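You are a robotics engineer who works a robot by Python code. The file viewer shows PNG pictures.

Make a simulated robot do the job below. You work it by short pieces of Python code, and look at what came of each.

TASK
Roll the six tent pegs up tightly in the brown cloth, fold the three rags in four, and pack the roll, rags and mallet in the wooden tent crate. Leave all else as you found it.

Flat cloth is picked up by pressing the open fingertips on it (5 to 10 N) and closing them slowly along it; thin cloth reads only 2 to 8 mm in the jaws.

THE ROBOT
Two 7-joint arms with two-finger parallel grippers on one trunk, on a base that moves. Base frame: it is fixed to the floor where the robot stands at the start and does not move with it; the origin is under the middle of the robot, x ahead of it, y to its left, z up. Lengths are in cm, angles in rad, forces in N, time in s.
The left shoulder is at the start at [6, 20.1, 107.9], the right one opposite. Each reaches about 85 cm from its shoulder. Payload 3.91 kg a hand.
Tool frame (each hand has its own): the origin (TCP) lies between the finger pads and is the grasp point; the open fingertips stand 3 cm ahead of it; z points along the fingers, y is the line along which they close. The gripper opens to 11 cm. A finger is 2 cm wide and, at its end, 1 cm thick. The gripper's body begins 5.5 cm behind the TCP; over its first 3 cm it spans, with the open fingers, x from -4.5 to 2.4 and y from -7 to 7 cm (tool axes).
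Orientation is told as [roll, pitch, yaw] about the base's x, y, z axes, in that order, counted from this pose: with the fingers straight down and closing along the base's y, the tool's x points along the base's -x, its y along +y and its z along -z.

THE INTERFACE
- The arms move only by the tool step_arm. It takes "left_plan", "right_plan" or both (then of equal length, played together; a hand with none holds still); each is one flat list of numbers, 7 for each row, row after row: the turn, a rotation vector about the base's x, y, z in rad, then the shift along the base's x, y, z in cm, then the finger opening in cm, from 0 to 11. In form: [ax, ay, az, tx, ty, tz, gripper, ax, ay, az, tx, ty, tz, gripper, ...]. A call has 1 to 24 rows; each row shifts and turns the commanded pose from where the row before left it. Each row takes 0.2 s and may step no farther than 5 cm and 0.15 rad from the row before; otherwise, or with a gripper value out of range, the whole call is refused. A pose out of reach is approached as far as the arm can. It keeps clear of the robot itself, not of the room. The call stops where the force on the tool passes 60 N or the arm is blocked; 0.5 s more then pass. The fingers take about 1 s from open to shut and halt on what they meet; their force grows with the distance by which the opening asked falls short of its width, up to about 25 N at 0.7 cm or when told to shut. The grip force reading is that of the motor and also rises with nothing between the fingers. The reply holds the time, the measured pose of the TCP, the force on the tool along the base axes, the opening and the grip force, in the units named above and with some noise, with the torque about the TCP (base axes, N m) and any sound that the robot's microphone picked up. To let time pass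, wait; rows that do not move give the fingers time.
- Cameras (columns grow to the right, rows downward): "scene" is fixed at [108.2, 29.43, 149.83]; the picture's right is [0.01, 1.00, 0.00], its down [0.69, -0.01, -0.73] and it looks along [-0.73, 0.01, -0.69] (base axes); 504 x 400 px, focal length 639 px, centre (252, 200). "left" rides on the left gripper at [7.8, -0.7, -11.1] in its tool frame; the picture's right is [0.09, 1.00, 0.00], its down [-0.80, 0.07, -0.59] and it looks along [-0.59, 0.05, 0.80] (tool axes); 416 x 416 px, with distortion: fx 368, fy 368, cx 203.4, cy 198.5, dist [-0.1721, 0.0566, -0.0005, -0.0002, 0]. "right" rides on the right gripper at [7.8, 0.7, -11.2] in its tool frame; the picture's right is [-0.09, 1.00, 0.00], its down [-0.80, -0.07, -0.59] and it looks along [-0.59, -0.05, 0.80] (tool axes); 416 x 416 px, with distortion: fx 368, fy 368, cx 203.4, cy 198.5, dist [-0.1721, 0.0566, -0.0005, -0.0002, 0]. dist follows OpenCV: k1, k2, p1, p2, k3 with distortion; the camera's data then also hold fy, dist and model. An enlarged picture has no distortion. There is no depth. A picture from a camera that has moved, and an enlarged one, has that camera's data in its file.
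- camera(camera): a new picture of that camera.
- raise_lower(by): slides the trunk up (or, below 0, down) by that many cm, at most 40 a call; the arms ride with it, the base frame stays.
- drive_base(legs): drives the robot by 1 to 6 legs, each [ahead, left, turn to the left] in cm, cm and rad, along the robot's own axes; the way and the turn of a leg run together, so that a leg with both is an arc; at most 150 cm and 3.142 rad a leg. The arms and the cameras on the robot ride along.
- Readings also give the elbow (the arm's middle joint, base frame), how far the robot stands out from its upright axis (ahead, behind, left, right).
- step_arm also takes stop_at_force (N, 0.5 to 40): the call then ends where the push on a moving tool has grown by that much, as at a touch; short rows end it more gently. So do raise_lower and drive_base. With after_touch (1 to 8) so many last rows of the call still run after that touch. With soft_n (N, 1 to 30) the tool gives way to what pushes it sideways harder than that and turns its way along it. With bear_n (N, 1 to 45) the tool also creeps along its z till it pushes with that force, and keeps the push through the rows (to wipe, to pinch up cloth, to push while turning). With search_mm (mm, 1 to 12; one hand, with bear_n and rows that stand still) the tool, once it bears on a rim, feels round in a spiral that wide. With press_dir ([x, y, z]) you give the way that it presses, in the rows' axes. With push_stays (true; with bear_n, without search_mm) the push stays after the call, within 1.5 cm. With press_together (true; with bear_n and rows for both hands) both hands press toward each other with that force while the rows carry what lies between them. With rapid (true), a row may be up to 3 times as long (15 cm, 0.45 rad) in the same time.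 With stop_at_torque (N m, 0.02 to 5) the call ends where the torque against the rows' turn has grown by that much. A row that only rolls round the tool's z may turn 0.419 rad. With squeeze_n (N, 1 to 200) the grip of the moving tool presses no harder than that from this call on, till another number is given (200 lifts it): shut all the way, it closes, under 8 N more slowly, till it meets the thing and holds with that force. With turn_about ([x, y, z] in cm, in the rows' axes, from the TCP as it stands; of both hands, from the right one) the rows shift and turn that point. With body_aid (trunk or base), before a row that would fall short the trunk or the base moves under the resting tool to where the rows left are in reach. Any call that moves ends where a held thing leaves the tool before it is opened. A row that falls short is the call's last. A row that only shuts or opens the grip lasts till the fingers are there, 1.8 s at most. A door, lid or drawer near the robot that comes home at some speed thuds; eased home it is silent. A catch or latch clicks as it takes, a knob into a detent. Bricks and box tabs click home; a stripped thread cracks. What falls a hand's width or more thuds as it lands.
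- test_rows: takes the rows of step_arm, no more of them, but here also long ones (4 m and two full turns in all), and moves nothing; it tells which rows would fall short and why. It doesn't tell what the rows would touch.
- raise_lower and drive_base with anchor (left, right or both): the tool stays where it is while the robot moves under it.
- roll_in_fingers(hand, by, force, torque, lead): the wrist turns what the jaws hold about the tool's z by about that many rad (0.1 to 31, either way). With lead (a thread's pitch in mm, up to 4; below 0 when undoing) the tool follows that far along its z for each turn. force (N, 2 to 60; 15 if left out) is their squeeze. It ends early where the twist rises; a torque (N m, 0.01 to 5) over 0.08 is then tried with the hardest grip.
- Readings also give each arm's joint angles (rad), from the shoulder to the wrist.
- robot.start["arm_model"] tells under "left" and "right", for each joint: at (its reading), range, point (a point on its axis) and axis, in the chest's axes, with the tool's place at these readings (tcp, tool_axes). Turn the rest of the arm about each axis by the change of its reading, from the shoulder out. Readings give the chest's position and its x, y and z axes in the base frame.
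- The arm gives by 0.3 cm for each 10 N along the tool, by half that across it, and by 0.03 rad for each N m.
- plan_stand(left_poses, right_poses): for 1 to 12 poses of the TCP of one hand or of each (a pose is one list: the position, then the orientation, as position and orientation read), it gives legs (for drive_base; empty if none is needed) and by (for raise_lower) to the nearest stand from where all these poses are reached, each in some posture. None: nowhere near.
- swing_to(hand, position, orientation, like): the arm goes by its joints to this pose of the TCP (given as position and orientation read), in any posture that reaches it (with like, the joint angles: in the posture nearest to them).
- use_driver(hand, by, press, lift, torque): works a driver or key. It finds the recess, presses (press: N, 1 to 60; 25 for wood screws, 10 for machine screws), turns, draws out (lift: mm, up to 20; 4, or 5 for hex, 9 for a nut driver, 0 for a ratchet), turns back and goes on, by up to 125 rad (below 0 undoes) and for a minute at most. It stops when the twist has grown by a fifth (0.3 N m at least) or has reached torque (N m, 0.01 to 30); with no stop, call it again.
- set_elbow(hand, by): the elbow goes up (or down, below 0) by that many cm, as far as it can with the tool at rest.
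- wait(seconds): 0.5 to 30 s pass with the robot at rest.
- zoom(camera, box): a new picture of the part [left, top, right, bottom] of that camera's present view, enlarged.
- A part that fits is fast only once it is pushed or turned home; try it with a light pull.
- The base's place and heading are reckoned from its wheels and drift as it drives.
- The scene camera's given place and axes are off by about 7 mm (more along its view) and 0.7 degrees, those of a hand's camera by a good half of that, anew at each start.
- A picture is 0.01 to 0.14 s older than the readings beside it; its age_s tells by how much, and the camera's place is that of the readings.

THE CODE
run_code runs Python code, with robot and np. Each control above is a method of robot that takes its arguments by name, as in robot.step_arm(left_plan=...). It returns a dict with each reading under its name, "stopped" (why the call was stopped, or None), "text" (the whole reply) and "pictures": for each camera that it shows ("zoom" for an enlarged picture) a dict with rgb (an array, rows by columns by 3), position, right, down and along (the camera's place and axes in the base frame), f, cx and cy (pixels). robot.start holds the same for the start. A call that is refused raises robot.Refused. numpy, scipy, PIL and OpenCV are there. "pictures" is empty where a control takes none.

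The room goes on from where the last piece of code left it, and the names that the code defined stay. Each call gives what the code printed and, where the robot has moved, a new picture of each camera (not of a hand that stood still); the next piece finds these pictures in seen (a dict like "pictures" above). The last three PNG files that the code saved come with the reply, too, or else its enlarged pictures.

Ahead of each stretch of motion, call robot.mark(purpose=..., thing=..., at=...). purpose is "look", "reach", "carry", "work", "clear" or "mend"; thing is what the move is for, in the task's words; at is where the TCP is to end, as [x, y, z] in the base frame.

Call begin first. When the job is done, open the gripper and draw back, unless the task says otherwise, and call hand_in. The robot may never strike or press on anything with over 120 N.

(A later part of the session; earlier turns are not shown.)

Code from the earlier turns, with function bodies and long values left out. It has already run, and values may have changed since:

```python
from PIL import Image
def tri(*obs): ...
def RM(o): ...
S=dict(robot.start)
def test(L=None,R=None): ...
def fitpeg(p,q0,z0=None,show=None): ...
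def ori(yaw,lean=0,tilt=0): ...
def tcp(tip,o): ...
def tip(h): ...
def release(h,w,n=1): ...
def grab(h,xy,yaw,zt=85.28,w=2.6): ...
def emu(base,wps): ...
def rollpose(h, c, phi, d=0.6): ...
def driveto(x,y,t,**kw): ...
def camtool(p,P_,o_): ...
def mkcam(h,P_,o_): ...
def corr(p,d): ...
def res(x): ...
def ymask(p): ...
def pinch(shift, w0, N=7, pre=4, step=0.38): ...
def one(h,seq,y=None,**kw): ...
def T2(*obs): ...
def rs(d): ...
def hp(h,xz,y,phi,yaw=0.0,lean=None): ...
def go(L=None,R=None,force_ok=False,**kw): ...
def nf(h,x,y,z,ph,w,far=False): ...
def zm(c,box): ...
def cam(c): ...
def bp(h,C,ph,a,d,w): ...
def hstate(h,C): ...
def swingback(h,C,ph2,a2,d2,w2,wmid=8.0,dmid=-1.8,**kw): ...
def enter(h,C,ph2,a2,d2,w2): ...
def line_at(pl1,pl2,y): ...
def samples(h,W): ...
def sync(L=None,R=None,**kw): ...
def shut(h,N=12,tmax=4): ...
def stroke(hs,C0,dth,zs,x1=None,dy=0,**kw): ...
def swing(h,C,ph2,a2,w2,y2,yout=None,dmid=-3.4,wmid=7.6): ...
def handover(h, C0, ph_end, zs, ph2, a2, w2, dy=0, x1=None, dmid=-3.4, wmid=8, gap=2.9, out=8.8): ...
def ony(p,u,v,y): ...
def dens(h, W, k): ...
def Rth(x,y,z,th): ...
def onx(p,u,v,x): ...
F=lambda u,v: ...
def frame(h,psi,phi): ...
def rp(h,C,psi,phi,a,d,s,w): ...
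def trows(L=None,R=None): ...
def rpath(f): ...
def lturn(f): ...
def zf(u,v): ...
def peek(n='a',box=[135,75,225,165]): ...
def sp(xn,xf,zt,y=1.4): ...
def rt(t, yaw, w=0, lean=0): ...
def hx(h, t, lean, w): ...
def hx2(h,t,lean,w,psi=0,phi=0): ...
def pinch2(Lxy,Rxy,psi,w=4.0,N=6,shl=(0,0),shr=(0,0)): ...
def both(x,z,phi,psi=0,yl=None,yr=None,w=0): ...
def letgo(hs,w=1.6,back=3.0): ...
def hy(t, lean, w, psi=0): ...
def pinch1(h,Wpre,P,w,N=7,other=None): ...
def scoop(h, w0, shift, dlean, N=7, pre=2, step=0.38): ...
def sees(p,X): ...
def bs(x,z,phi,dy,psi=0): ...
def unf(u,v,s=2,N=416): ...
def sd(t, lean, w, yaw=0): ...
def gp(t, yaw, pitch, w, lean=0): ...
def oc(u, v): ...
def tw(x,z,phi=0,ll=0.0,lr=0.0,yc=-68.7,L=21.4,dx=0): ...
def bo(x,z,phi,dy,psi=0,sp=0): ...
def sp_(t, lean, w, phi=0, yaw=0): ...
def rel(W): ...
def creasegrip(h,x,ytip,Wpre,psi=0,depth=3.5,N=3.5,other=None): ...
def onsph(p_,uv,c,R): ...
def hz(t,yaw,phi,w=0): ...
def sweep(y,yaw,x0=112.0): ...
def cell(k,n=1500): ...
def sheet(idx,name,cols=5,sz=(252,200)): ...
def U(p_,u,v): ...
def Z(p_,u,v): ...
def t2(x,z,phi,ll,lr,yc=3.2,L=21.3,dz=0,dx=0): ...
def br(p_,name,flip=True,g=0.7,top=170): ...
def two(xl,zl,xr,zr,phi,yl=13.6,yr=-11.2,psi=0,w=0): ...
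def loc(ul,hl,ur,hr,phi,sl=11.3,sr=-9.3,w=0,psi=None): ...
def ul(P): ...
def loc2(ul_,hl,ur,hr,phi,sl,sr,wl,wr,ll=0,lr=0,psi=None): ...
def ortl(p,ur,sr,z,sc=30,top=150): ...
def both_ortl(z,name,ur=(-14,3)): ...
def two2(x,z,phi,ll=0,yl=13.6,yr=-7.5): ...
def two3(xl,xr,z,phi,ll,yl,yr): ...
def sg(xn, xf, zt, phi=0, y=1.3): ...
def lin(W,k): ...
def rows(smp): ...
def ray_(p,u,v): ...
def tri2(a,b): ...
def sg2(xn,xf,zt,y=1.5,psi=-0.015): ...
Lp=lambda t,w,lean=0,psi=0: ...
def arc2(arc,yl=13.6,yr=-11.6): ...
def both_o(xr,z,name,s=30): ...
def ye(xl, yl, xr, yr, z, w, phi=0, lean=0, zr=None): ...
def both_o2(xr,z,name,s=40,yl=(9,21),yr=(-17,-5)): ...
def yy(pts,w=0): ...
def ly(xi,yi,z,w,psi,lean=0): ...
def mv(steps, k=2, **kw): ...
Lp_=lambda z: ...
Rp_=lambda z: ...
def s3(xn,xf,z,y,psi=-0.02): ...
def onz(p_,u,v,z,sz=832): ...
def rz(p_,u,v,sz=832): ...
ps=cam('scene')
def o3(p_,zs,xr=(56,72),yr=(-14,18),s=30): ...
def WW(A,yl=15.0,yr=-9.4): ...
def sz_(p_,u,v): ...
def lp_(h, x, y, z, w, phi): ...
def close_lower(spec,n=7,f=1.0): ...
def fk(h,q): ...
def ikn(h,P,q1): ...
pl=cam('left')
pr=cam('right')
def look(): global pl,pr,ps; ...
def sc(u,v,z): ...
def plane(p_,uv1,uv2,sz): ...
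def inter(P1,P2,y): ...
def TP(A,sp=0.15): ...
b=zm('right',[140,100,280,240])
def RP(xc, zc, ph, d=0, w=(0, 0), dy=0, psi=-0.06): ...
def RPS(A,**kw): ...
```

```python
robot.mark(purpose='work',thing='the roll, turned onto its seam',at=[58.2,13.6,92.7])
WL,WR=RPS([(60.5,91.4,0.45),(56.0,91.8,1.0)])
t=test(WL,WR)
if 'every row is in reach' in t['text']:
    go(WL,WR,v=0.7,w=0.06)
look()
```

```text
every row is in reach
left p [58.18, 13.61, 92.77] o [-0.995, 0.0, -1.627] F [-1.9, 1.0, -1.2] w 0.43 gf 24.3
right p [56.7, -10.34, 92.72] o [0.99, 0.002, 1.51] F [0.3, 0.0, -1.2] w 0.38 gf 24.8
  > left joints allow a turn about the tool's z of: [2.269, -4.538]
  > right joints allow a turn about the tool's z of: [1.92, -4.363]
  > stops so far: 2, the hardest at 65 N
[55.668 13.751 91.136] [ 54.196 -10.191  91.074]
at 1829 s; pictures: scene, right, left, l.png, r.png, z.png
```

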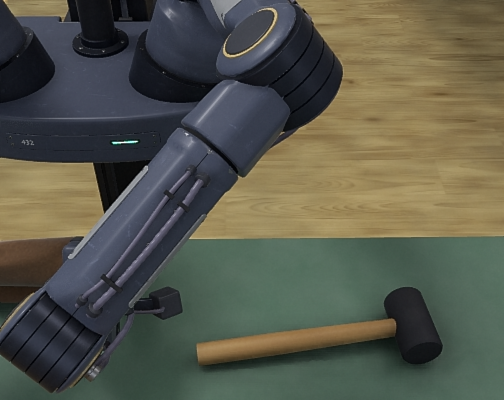

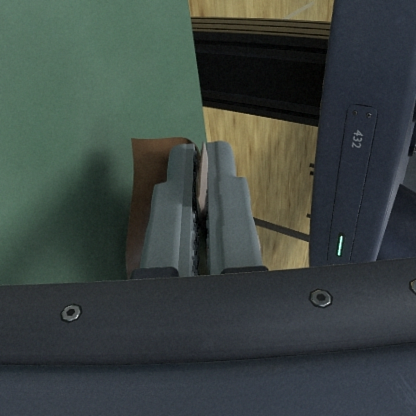

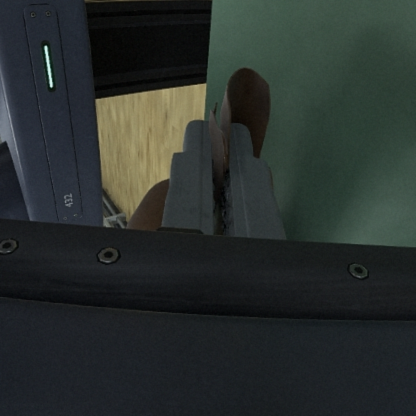

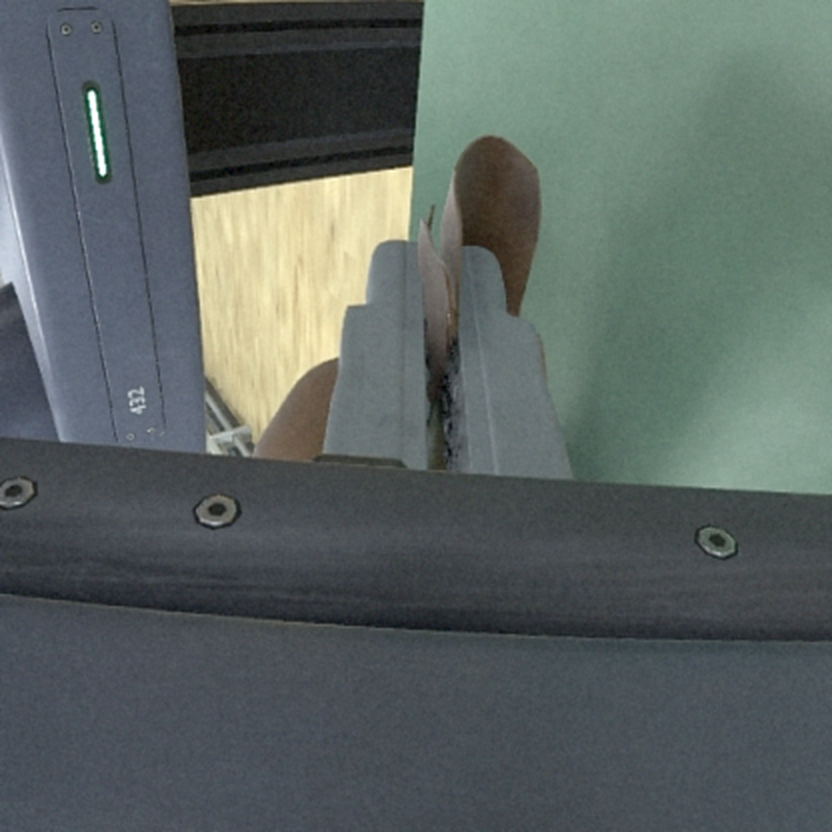

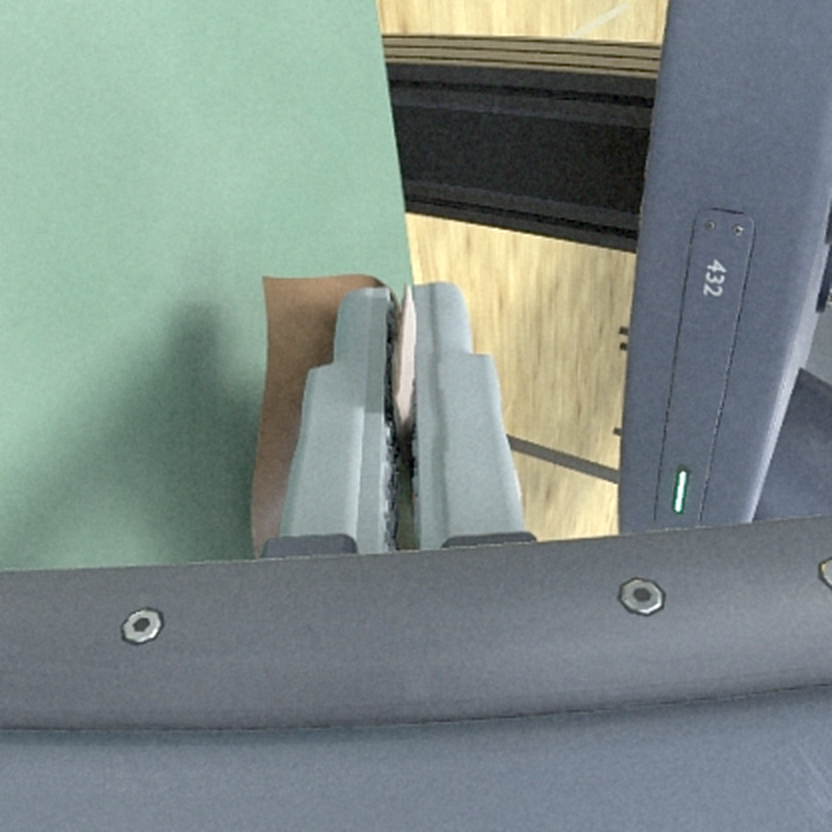

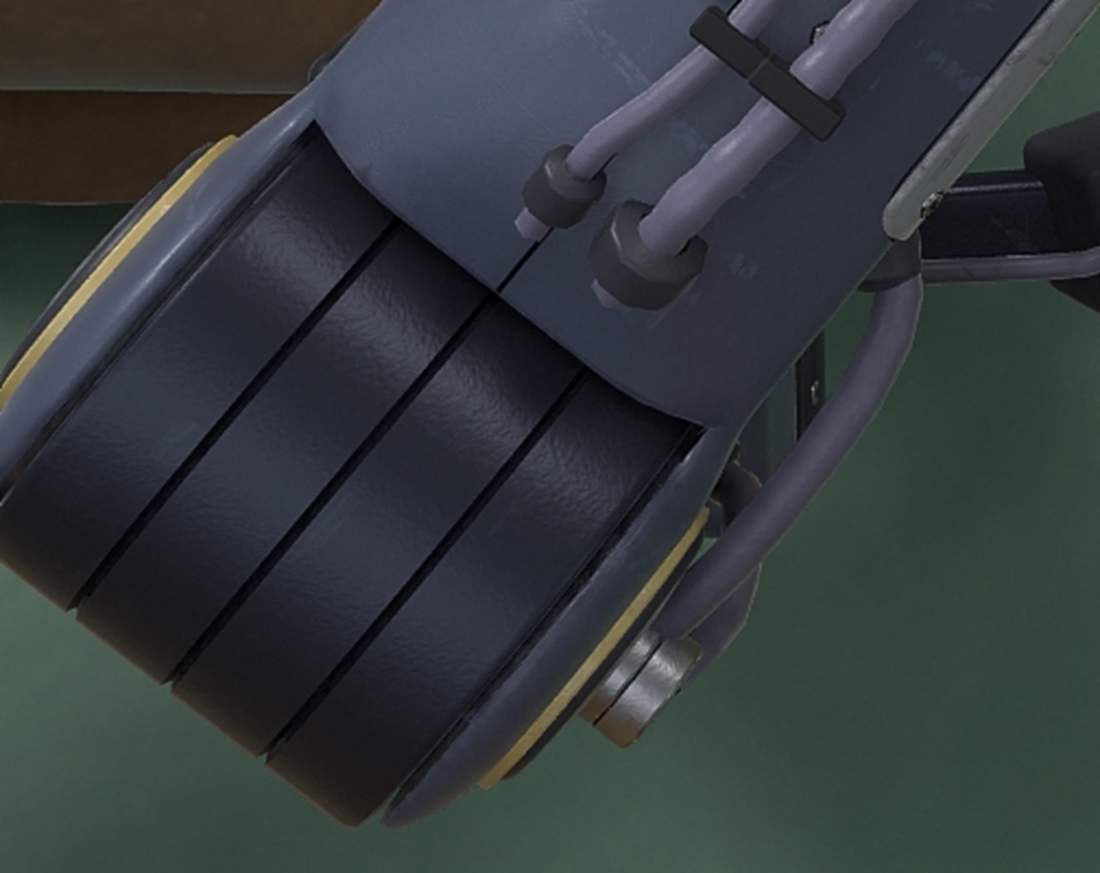

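```python
c=zm('scene',[0,225,110,312]);Image.fromarray((255*np.clip(c['rgb']/150,0,1)**0.8).astype('u1')).resize((1100,873),Image.LANCZOS).save('z2.png')
b=zm('right',[110,120,250,280]);br(b,'r2',flip=False,top=140)
Pe=plane(ps,(0,202),(140,205),1100);Pc=plane(ps,(0,92),(280,94),1100)
Pr=plane(pr,(252,500),(254,555),832)
print('edge',inter(Pe,Pr,0))
for uv in [(262,277),(266,350),(252,500),(254,555)]:
    print('R',uv,[onz(pr,*uv,z_).tolist() for z_ in (86,87,88,89)])
print([sc(0,202,z_).tolist() for z_ in (85.1,86,87,88)],[sc(0,92,z_).tolist() for z_ in (88,89,90)])
```

```text
edge [56.38 84.94]
R (262, 277) [[53.42, -9.82, 86.0], [54.28, -10.52, 87.0], [55.13, -11.21, 88.0], [55.99, -11.9, 89.0]]
R (266, 350) [[53.99, -7.81, 86.0], [54.8, -8.66, 87.0], [55.62, -9.51, 88.0], [56.43, -10.35, 89.0]]
R (252, 500) [[56.14, -3.83, 86.0], [56.79, -4.97, 87.0], [57.44, -6.12, 88.0], [58.1, -7.26, 89.0]]
R (254, 555) [[56.8, -1.98, 86.0], [57.4, -3.26, 87.0], [58.0, -4.55, 88.0], [58.61, -5.83, 89.0]]
[[56.43, -1.69, 85.1], [57.14, -1.26, 86.0], [57.93, -0.78, 87.0], [58.72, -0.31, 88.0]] [[56.18, -0.98, 88.0], [57.02, -0.5, 89.0], [57.85, -0.01, 90.0]]
at 1829 s; pictures: z2.png, r2.png
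```

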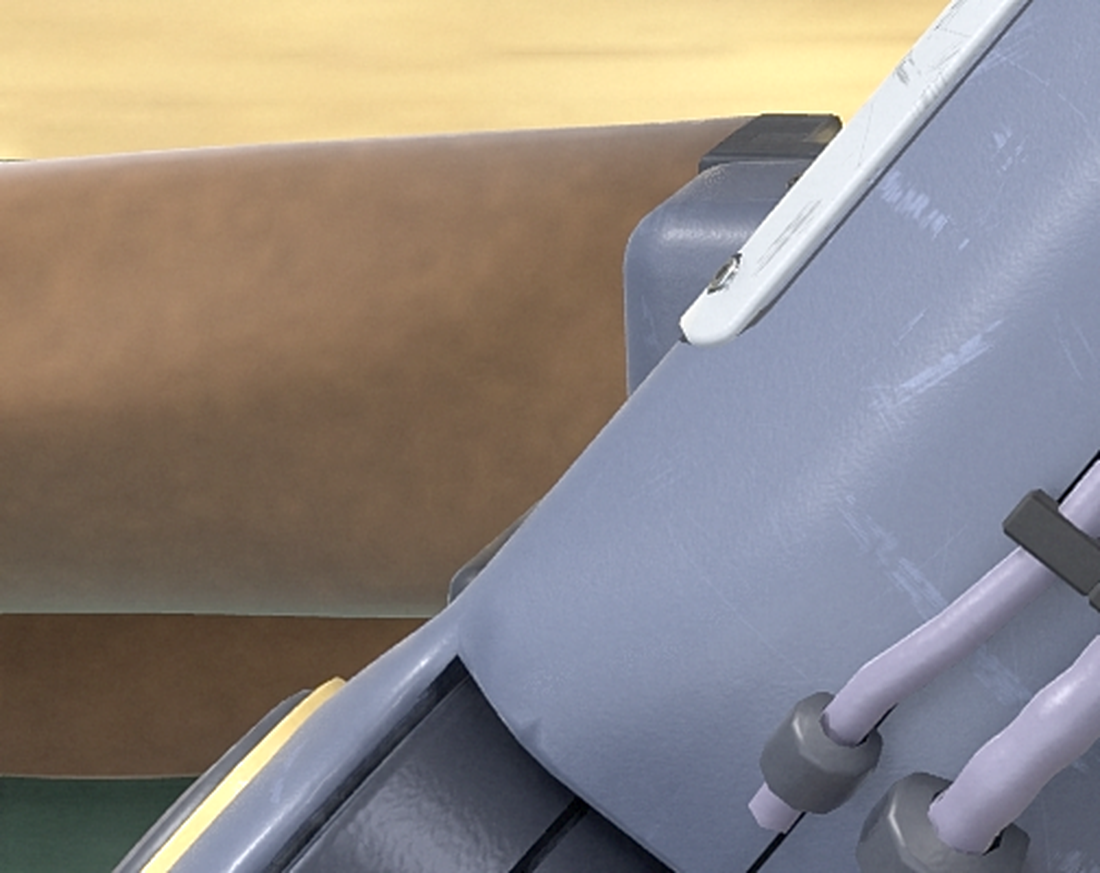

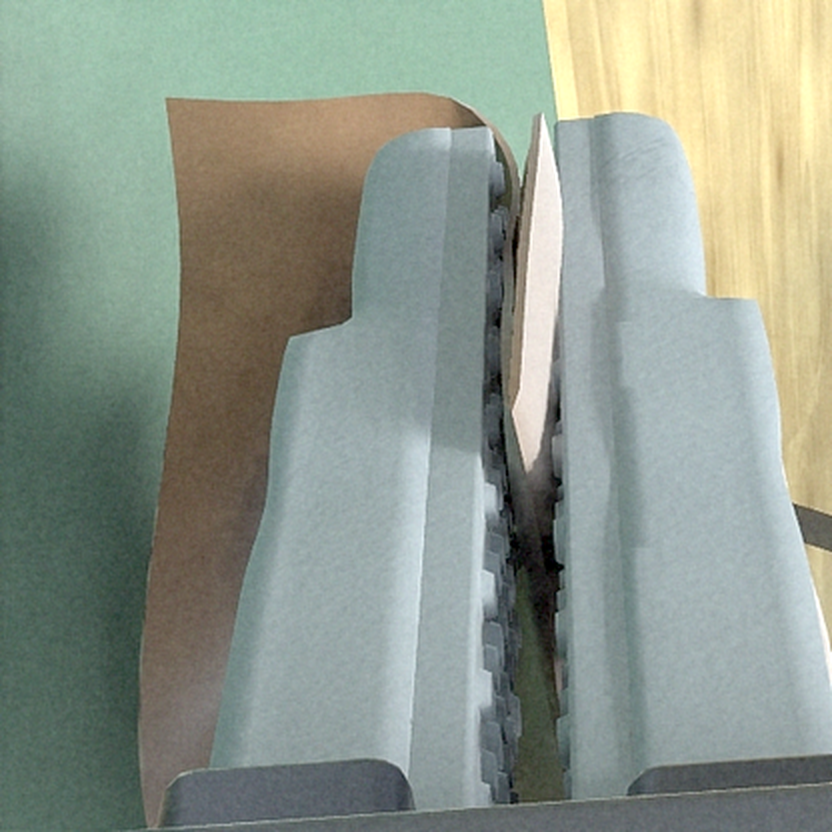

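```python
WL,WR=RPS([(55.6,91.3,1.15),(56.8,90.4,1.15),(58.2,89.6,1.12)])
t=test(WL,WR)
if 'every row is in reach' in t['text']:
    go(WL,WR,v=0.35,w=0.04)
def look2():
    global pl,pr,ps
    pl=cam('left'); pr=cam('right')
    br(pl,'l',flip=False); br(pr,'r',flip=False)
    ps=zm('scene',[0,240,130,343]); Image.fromarray((255*np.clip(ps['rgb']/150,0,1)**0.8).astype('u1')).resize((1100,873),Image.LANCZOS).save('z.png')
    print(tip('left'),tip('right'))
look2()
```

```text
every row is in reach
left p [60.44, 13.51, 90.41] o [-1.119, 0.002, -1.634] F [-1.7, 0.8, -1.7] w 0.43 gf 25.4
right p [59.03, -10.4, 90.29] o [1.127, -0.003, 1.508] F [0.2, -0.7, -0.9] w 0.38 gf 24.6
  > left joints allow a turn about the tool's z of: [1.92, -4.538]
  > right joints allow a turn about the tool's z of: [1.745, -4.363]
  > stops so far: 2, the hardest at 65 N
[57.747 13.683 89.1  ] [ 56.326 -10.226  89.002]
at 1832 s; pictures: scene, right, left, l.png, r.png, z.png
```

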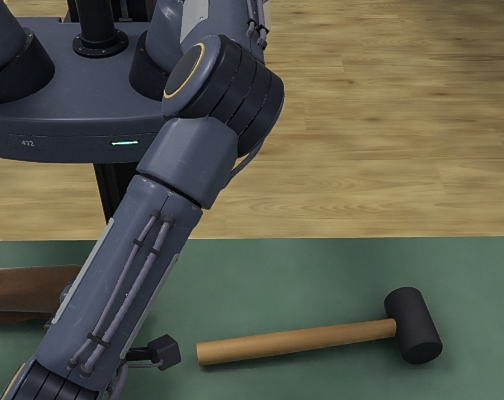

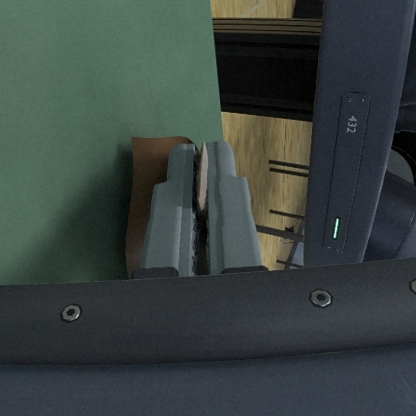

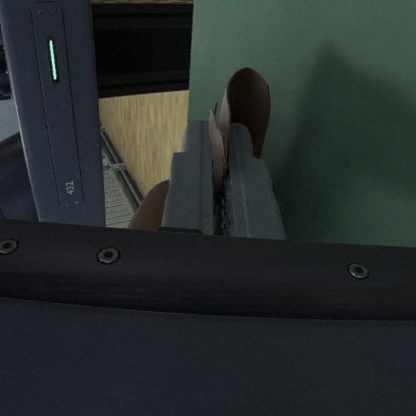

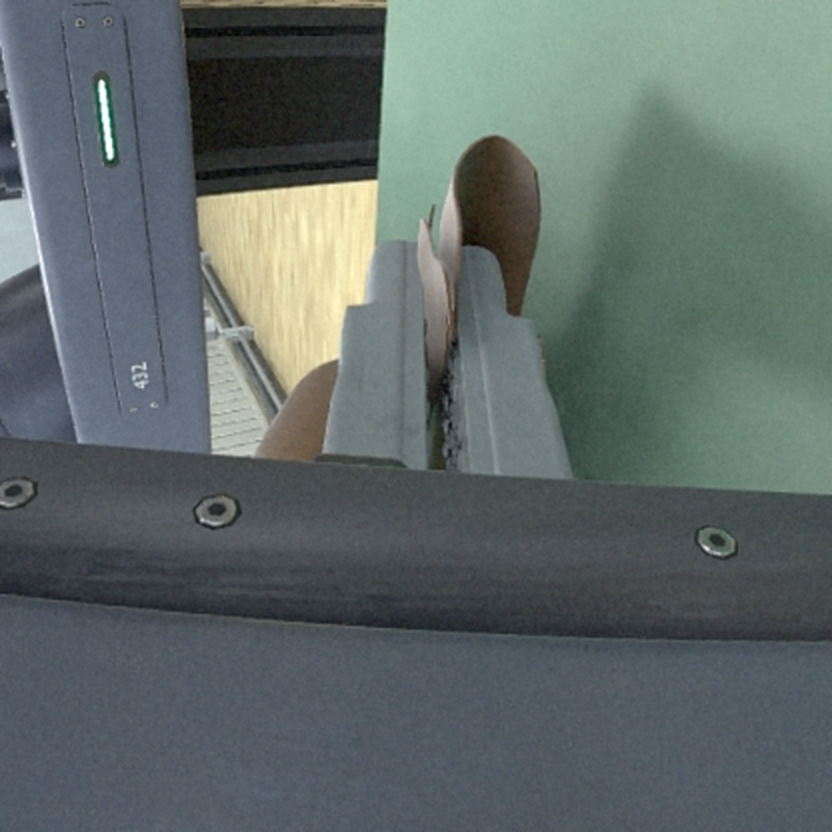

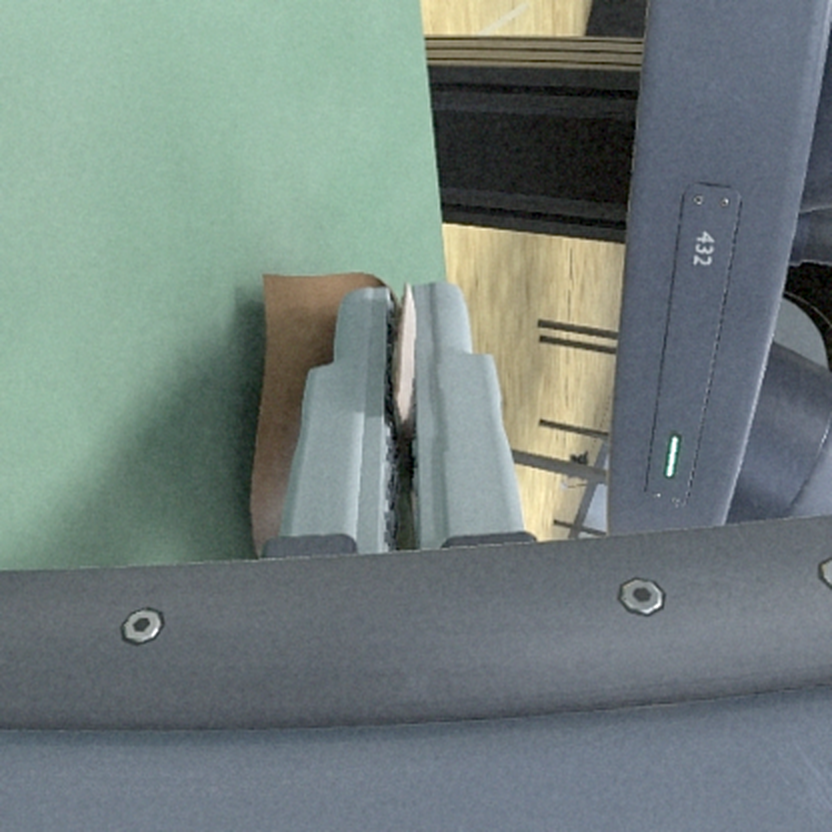

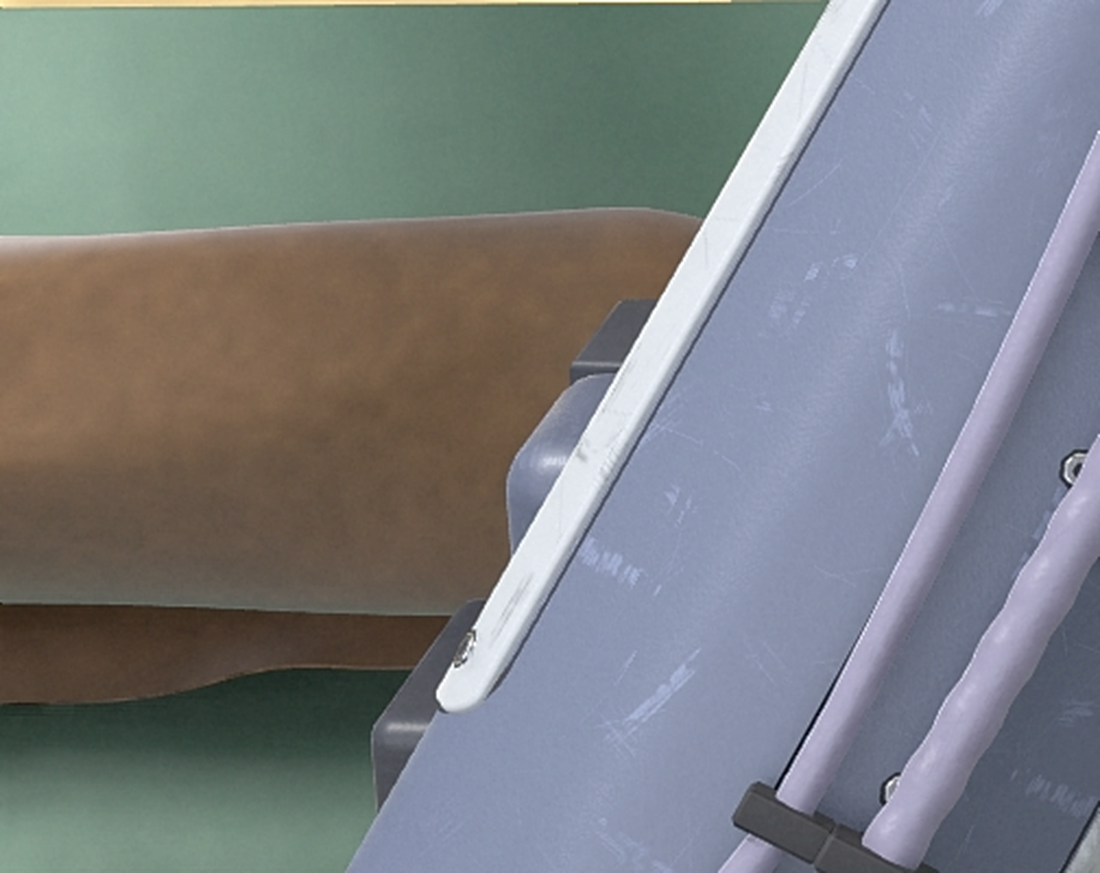

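```python
for uv in [(0,703),(130,698),(270,668),(410,668),(0,603),(440,616),(0,237),(640,208)]:
    print(uv,[sc(*uv,z_).tolist() for z_ in (85.15,86,87,88,91.5)])
for uv in [(263,274),(266,350),(250,490),(254,555)]:
    print('R',uv,[onz(pr,*uv,z_).tolist() for z_ in (85.15,86,87)])
for uv in [(497,136),(540,200),(528,300),(545,345),(257,455),(335,360)]:
    print('L',uv,[onz(pl,*uv,z_).tolist() for z_ in (85.15,86,87,88,91)])
```

```text
(0, 703) [[59.71, -0.8, 85.15], [60.34, -0.4, 86.0], [61.08, 0.06, 87.0], [61.82, 0.52, 88.0], [64.42, 2.14, 91.5]]
(130, 698) [[59.65, 1.09, 85.15], [60.29, 1.46, 86.0], [61.03, 1.9, 87.0], [61.77, 2.33, 88.0], [64.37, 3.85, 91.5]]
(270, 668) [[59.15, 3.03, 85.15], [59.79, 3.38, 86.0], [60.54, 3.78, 87.0], [61.29, 4.19, 88.0], [63.92, 5.6, 91.5]]
(410, 668) [[59.19, 5.11, 85.15], [59.82, 5.43, 86.0], [60.58, 5.8, 87.0], [61.33, 6.17, 88.0], [63.95, 7.48, 91.5]]
(0, 603) [[57.87, -1.29, 85.15], [58.53, -0.89, 86.0], [59.3, -0.42, 87.0], [60.07, 0.05, 88.0], [62.77, 1.7, 91.5]]
(440, 616) [[58.24, 5.35, 85.15], [58.89, 5.67, 86.0], [59.65, 6.04, 87.0], [60.42, 6.41, 88.0], [63.1, 7.7, 91.5]]
(0, 237) [[50.59, -3.24, 85.15], [51.34, -2.81, 86.0], [52.22, -2.31, 87.0], [53.1, -1.81, 88.0], [56.19, -0.06, 91.5]]
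(640, 208) [[50.16, 6.87, 85.15], [50.92, 7.16, 86.0], [51.81, 7.51, 87.0], [52.7, 7.86, 88.0], [55.8, 9.07, 91.5]]
R (263, 274) [[56.01, -10.69, 85.15], [56.98, -11.39, 86.0], [58.13, -12.2, 87.0]]
R (266, 350) [[56.64, -8.87, 85.15], [57.56, -9.71, 86.0], [58.64, -10.7, 87.0]]
R (250, 490) [[58.7, -5.88, 85.15], [59.46, -6.96, 86.0], [60.34, -8.24, 87.0]]
R (254, 555) [[59.39, -4.0, 85.15], [60.08, -5.24, 86.0], [60.9, -6.69, 87.0]]
L (497, 136) [[53.63, 15.76, 85.15], [54.93, 16.12, 86.0], [56.45, 16.53, 87.0], [57.97, 16.94, 88.0], [62.53, 18.18, 91.0]]
L (540, 200) [[55.96, 14.71, 85.15], [57.08, 15.14, 86.0], [58.39, 15.65, 87.0], [59.71, 16.16, 88.0], [63.64, 17.68, 91.0]]
L (528, 300) [[56.13, 11.95, 85.15], [57.23, 12.59, 86.0], [58.53, 13.35, 87.0], [59.83, 14.1, 88.0], [63.72, 16.36, 91.0]]
L (545, 345) [[57.18, 11.11, 85.15], [58.2, 11.82, 86.0], [59.41, 12.65, 87.0], [60.61, 13.47, 88.0], [64.23, 15.96, 91.0]]
L (257, 455) [[24.92, -16.18, 85.15], [28.39, -13.41, 86.0], [32.47, -10.15, 87.0], [36.55, -6.89, 88.0], [48.78, 2.89, 91.0]]
L (335, 360) [[41.85, 2.07, 85.15], [44.04, 3.46, 86.0], [46.61, 5.1, 87.0], [49.18, 6.73, 88.0], [56.89, 11.63, 91.0]]
at 1832 s; pictures: none, as the robot has not moved
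```

```python
WL,WR=RPS([(59.7,89.25,1.1)])
t=test(WL,WR)
if 'every row is in reach' in t['text']:
    go(WL,WR,v=0.3,w=0.04,stop_at_force=6)
look2()
for uv in [(0,703)]: pass
```

```text
every row is in reach
left p [61.98, 13.63, 90.01] o [-1.1, 0.002, -1.63] F [-1.9, 0.6, -1.3] w 0.43 gf 25.1
right p [60.39, -10.37, 90.06] o [1.1, -0.002, 1.517] F [0.4, 0.0, -1.1] w 0.38 gf 25.5
  > left joints allow a turn about the tool's z of: [1.745, -4.363]
  > right joints allow a turn about the tool's z of: [1.571, -4.363]
  > stops so far: 2, the hardest at 65 N
[59.311 13.791 88.649] [ 57.72  -10.224  88.699]
at 1834 s; pictures: scene, right, left, l.png, r.png, z.png
```

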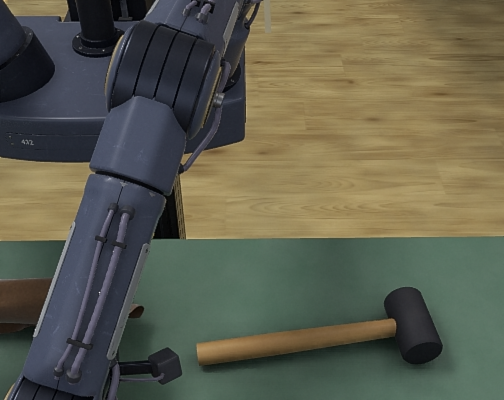

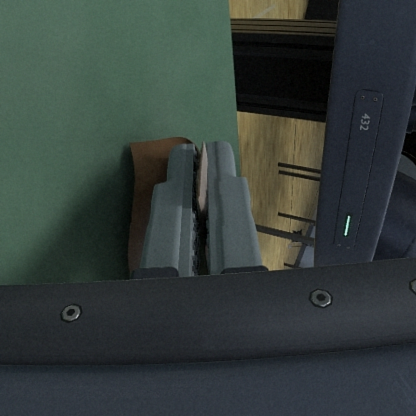

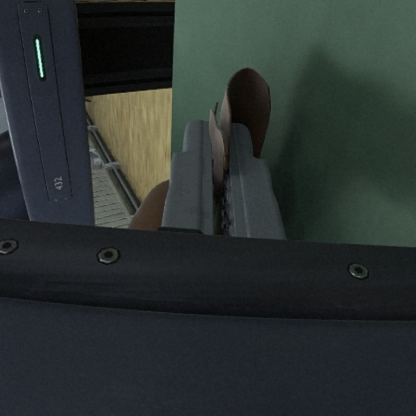

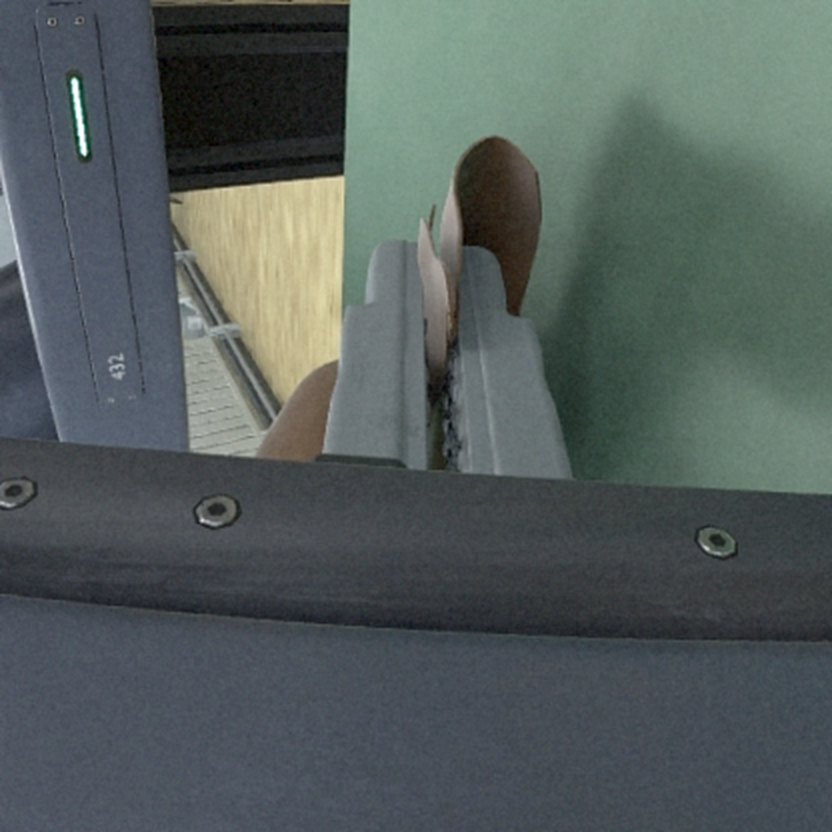

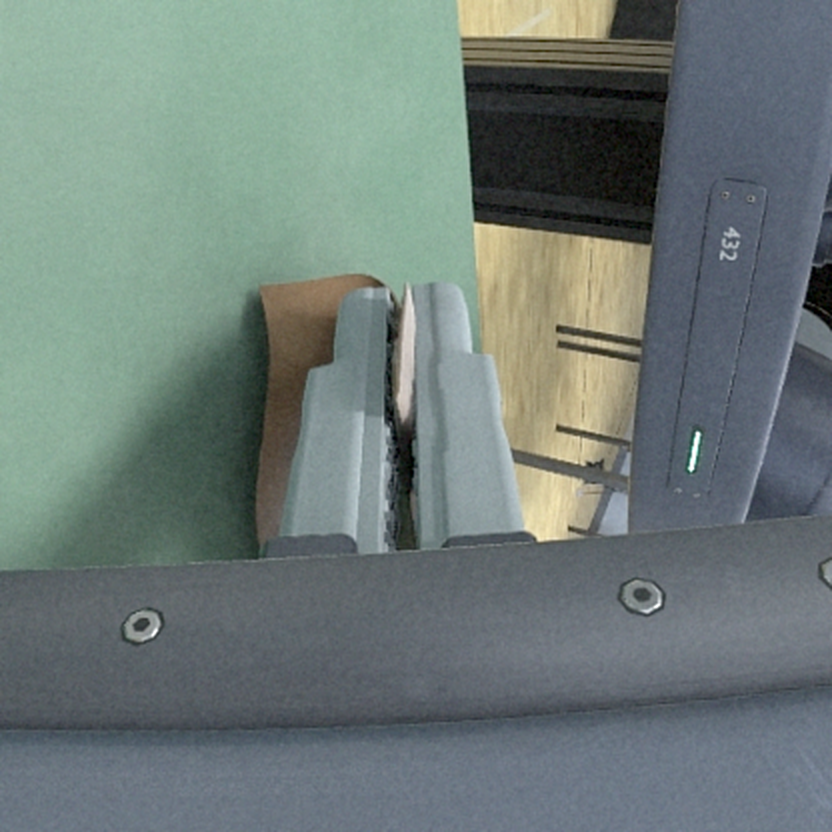

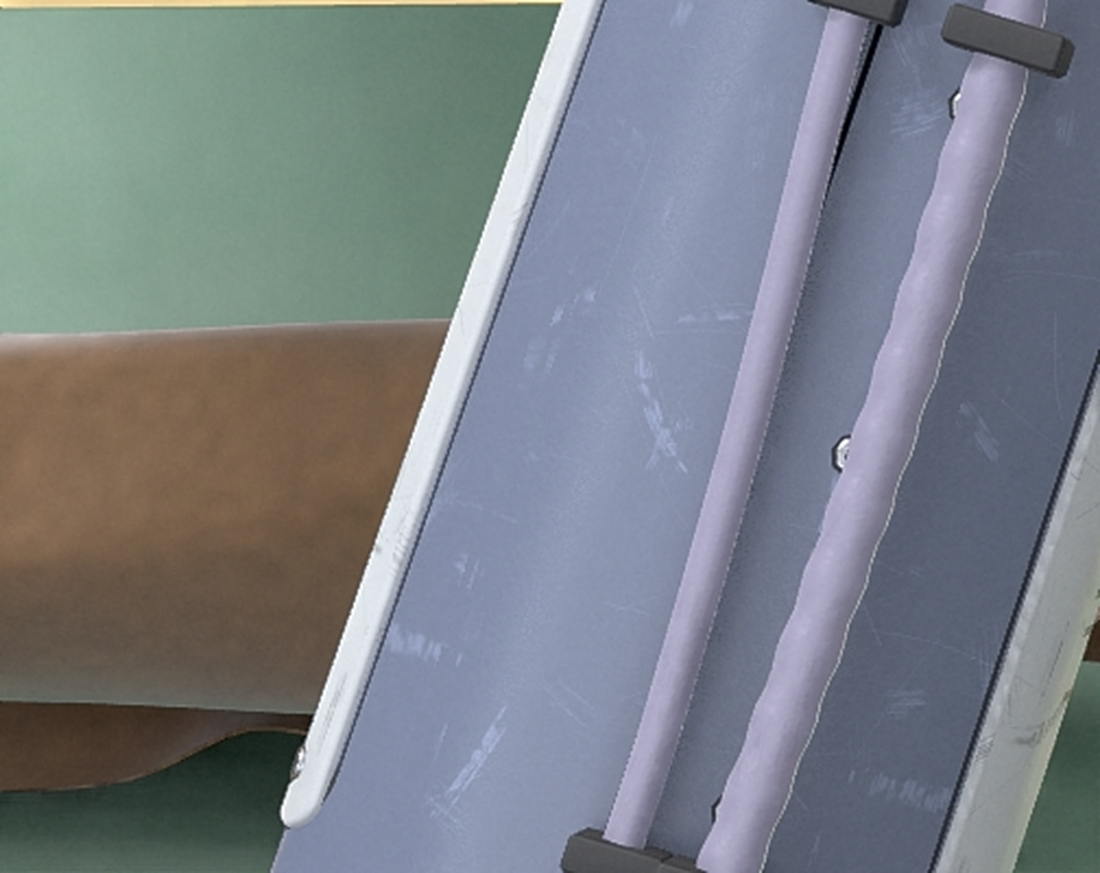

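```python
am=robot.start['arm_model']['left']
P_=np.array(am['point']);print(np.round([np.linalg.norm(np.array(am['tcp'])-p_) for p_ in P_],1))
A=[(56,91.2,1.2),(49.5,91.2,1.33),(49.5,90.3,1.33),(53.3,89.3,1.3),(55.8,88.5,1.15),(57.5,87.7,1.0)]
WL,WR=RPS(A)
t=test(WL,WR)
for (xc,zc,ph),P in zip(A,WL):
    tp=P[0]+3*RM(P[1])[:,2]
    rail=tp[2]+8.5*np.cos(ph)-5.4*np.sin(ph)
    wr=np.array([tp[0]+(np.linalg.norm(np.array(am['tcp'])-P_[5])+3)*np.sin(ph),tp[2]+(np.linalg.norm(np.array(am['tcp'])-P_[5])+3)*np.cos(ph)])
    print(np.round(tp,1),'rail z',round(rail,1),'wrist',np.round(wr,1),'to rim',round(np.linalg.norm(wr-[85.3,93.2]),1))
tp=tip('left');ph=1.1;L_=np.linalg.norm(np.array(am['tcp'])-P_[5])+3;print('now',tp[0]+L_*np.sin(ph),tp[2]+L_*np.cos(ph))
```

```text
[45.3 38.9 36.9 42.5 34.  20.5 13.5]
every row is in reach
[55.5 13.7 90.7] rail z 88.8 wrist [77.4 99.2] to rim 9.9
[49.  13.7 90.9] rail z 87.7 wrist [71.8 96.5] to rim 13.9
[49.  13.7 90. ] rail z 86.8 wrist [71.8 95.6] to rim 13.7
[52.8 13.7 89. ] rail z 86.0 wrist [75.4 95.2] to rim 10.1
[55.3 13.7 88. ] rail z 86.5 wrist [76.8 97.6] to rim 9.6
[57.1 13.7 87. ] rail z 87.0 wrist [76.9 99.7] to rim 10.6
now 80.25468528928822 99.30876857030168
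at 1834 s; pictures: scene
```

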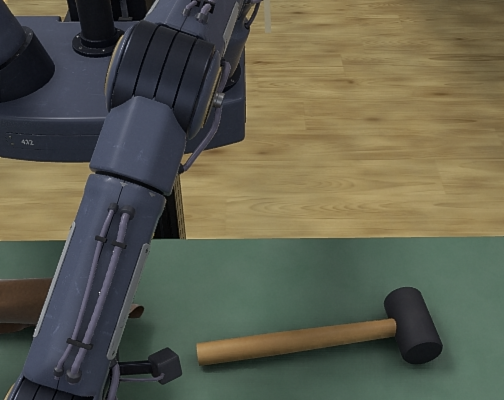

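```python
robot.mark(purpose='mend',thing='the roll, last strip to go underneath',at=[53.4,13.6,90.8])
WL,WR=RPS([(58.0,90.9,1.13),(54.5,91.3,1.27),(51.0,91.0,1.4),(51.0,90.4,1.4)])
t=test(WL,WR)
if 'every row is in reach' in t['text']:
    go(WL,WR,v=0.7,w=0.05,stop_at_force=8)
def look3(box=[0,205,130,308]):
    global pl,pr,ps
    pl=cam('left'); pr=cam('right')
    br(pl,'l',flip=False); br(pr,'r',flip=False)
    ps=zm('scene',box); Image.fromarray((255*np.clip(ps['rgb']/150,0,1)**0.8).astype('u1')).resize((1100,873),Image.LANCZOS).save('z.png')
    print(tip('left'),tip('right'))
look3()
```

```text
every row is in reach
left p [53.29, 13.64, 90.62] o [-1.401, -0.005, -1.627] F [-2.0, 0.6, -2.0] w 0.43 gf 24.9
right p [51.97, -10.38, 90.57] o [1.396, 0.003, 1.511] F [0.5, 0.0, -1.0] w 0.38 gf 25.1
  > left joints allow a turn about the tool's z of: [1.92, -4.363]
  > right joints allow a turn about the tool's z of: [1.571, -4.363]
  > stops so far: 2, the hardest at 65 N
[50.338 13.804 90.113] [ 49.021 -10.205  90.048]
at 1839 s; pictures: scene, right, left, l.png, r.png, z.png
```

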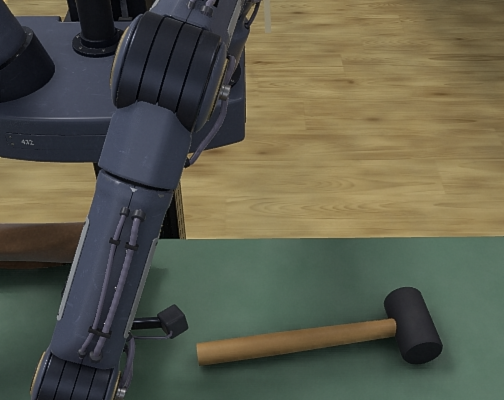

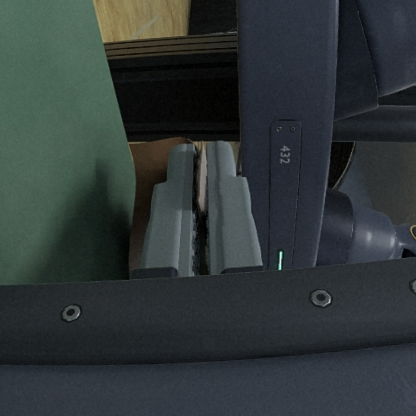

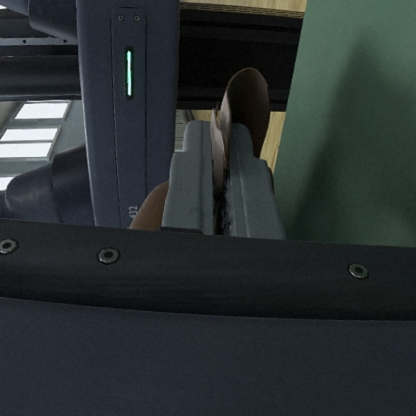

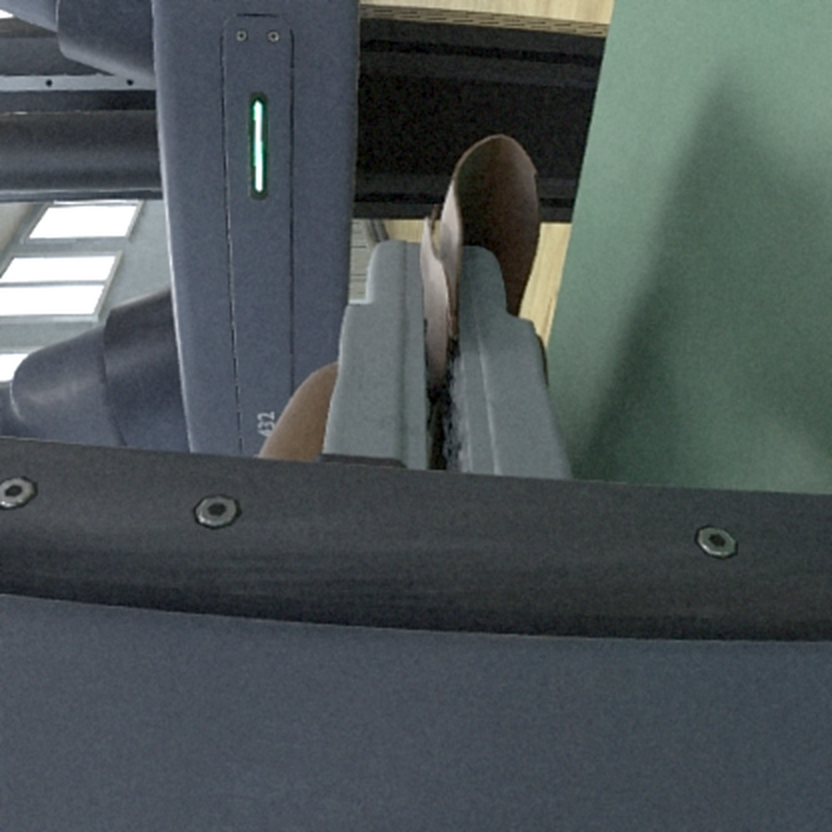

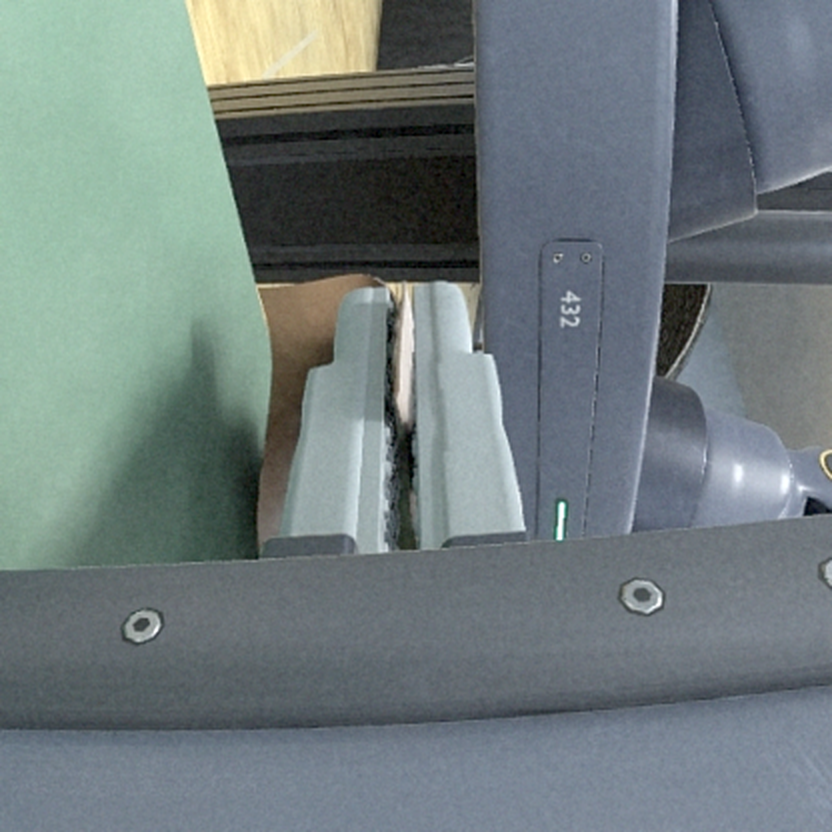

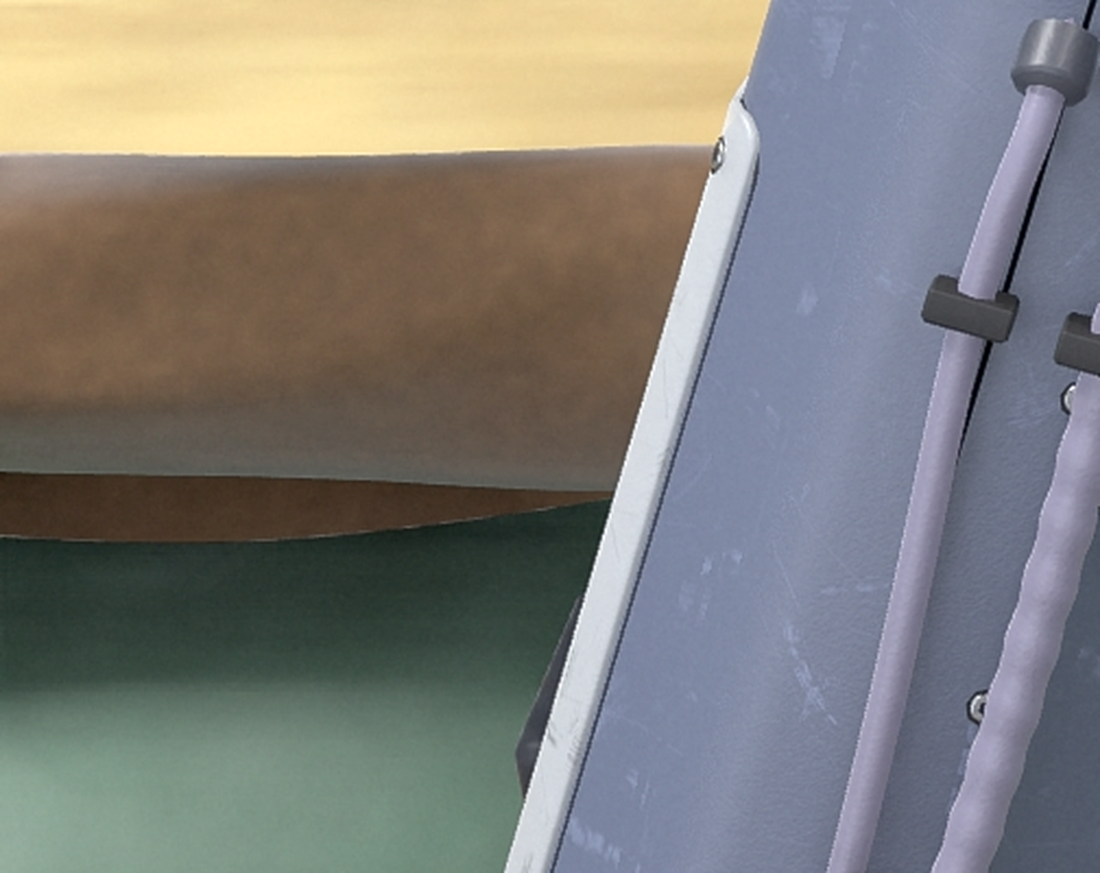

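```python
robot.mark(purpose='work',thing='the roll, laid on its seam',at=[57.6,13.6,89.6])
WL,WR=RPS([(52.0,89.75,1.39),(55.2,89.1,1.3)])
t=test(WL,WR)
if 'every row is in reach' in t['text']:
    go(WL,WR,v=0.4,w=0.05,stop_at_force=6)
look3([0,230,130,333])
```

```text
left hand would fall short: row 1 (row 1: joint 6 at its end (1 is at the shoulder); short by 3.5 cm and 0.07 rad; no clear posture reaches the last pose from here; it does with the base 10.0 cm ahead and 0.0 to the left; it does with the tool turned by [0.035, -0.192, -0.175] rad about the base axes; with body_aid the robot looks for a place from which the rows are in reach)
[50.338 13.804 90.113] [ 49.021 -10.205  90.048]
at 1839 s; pictures: scene, l.png, r.png, z.png
```

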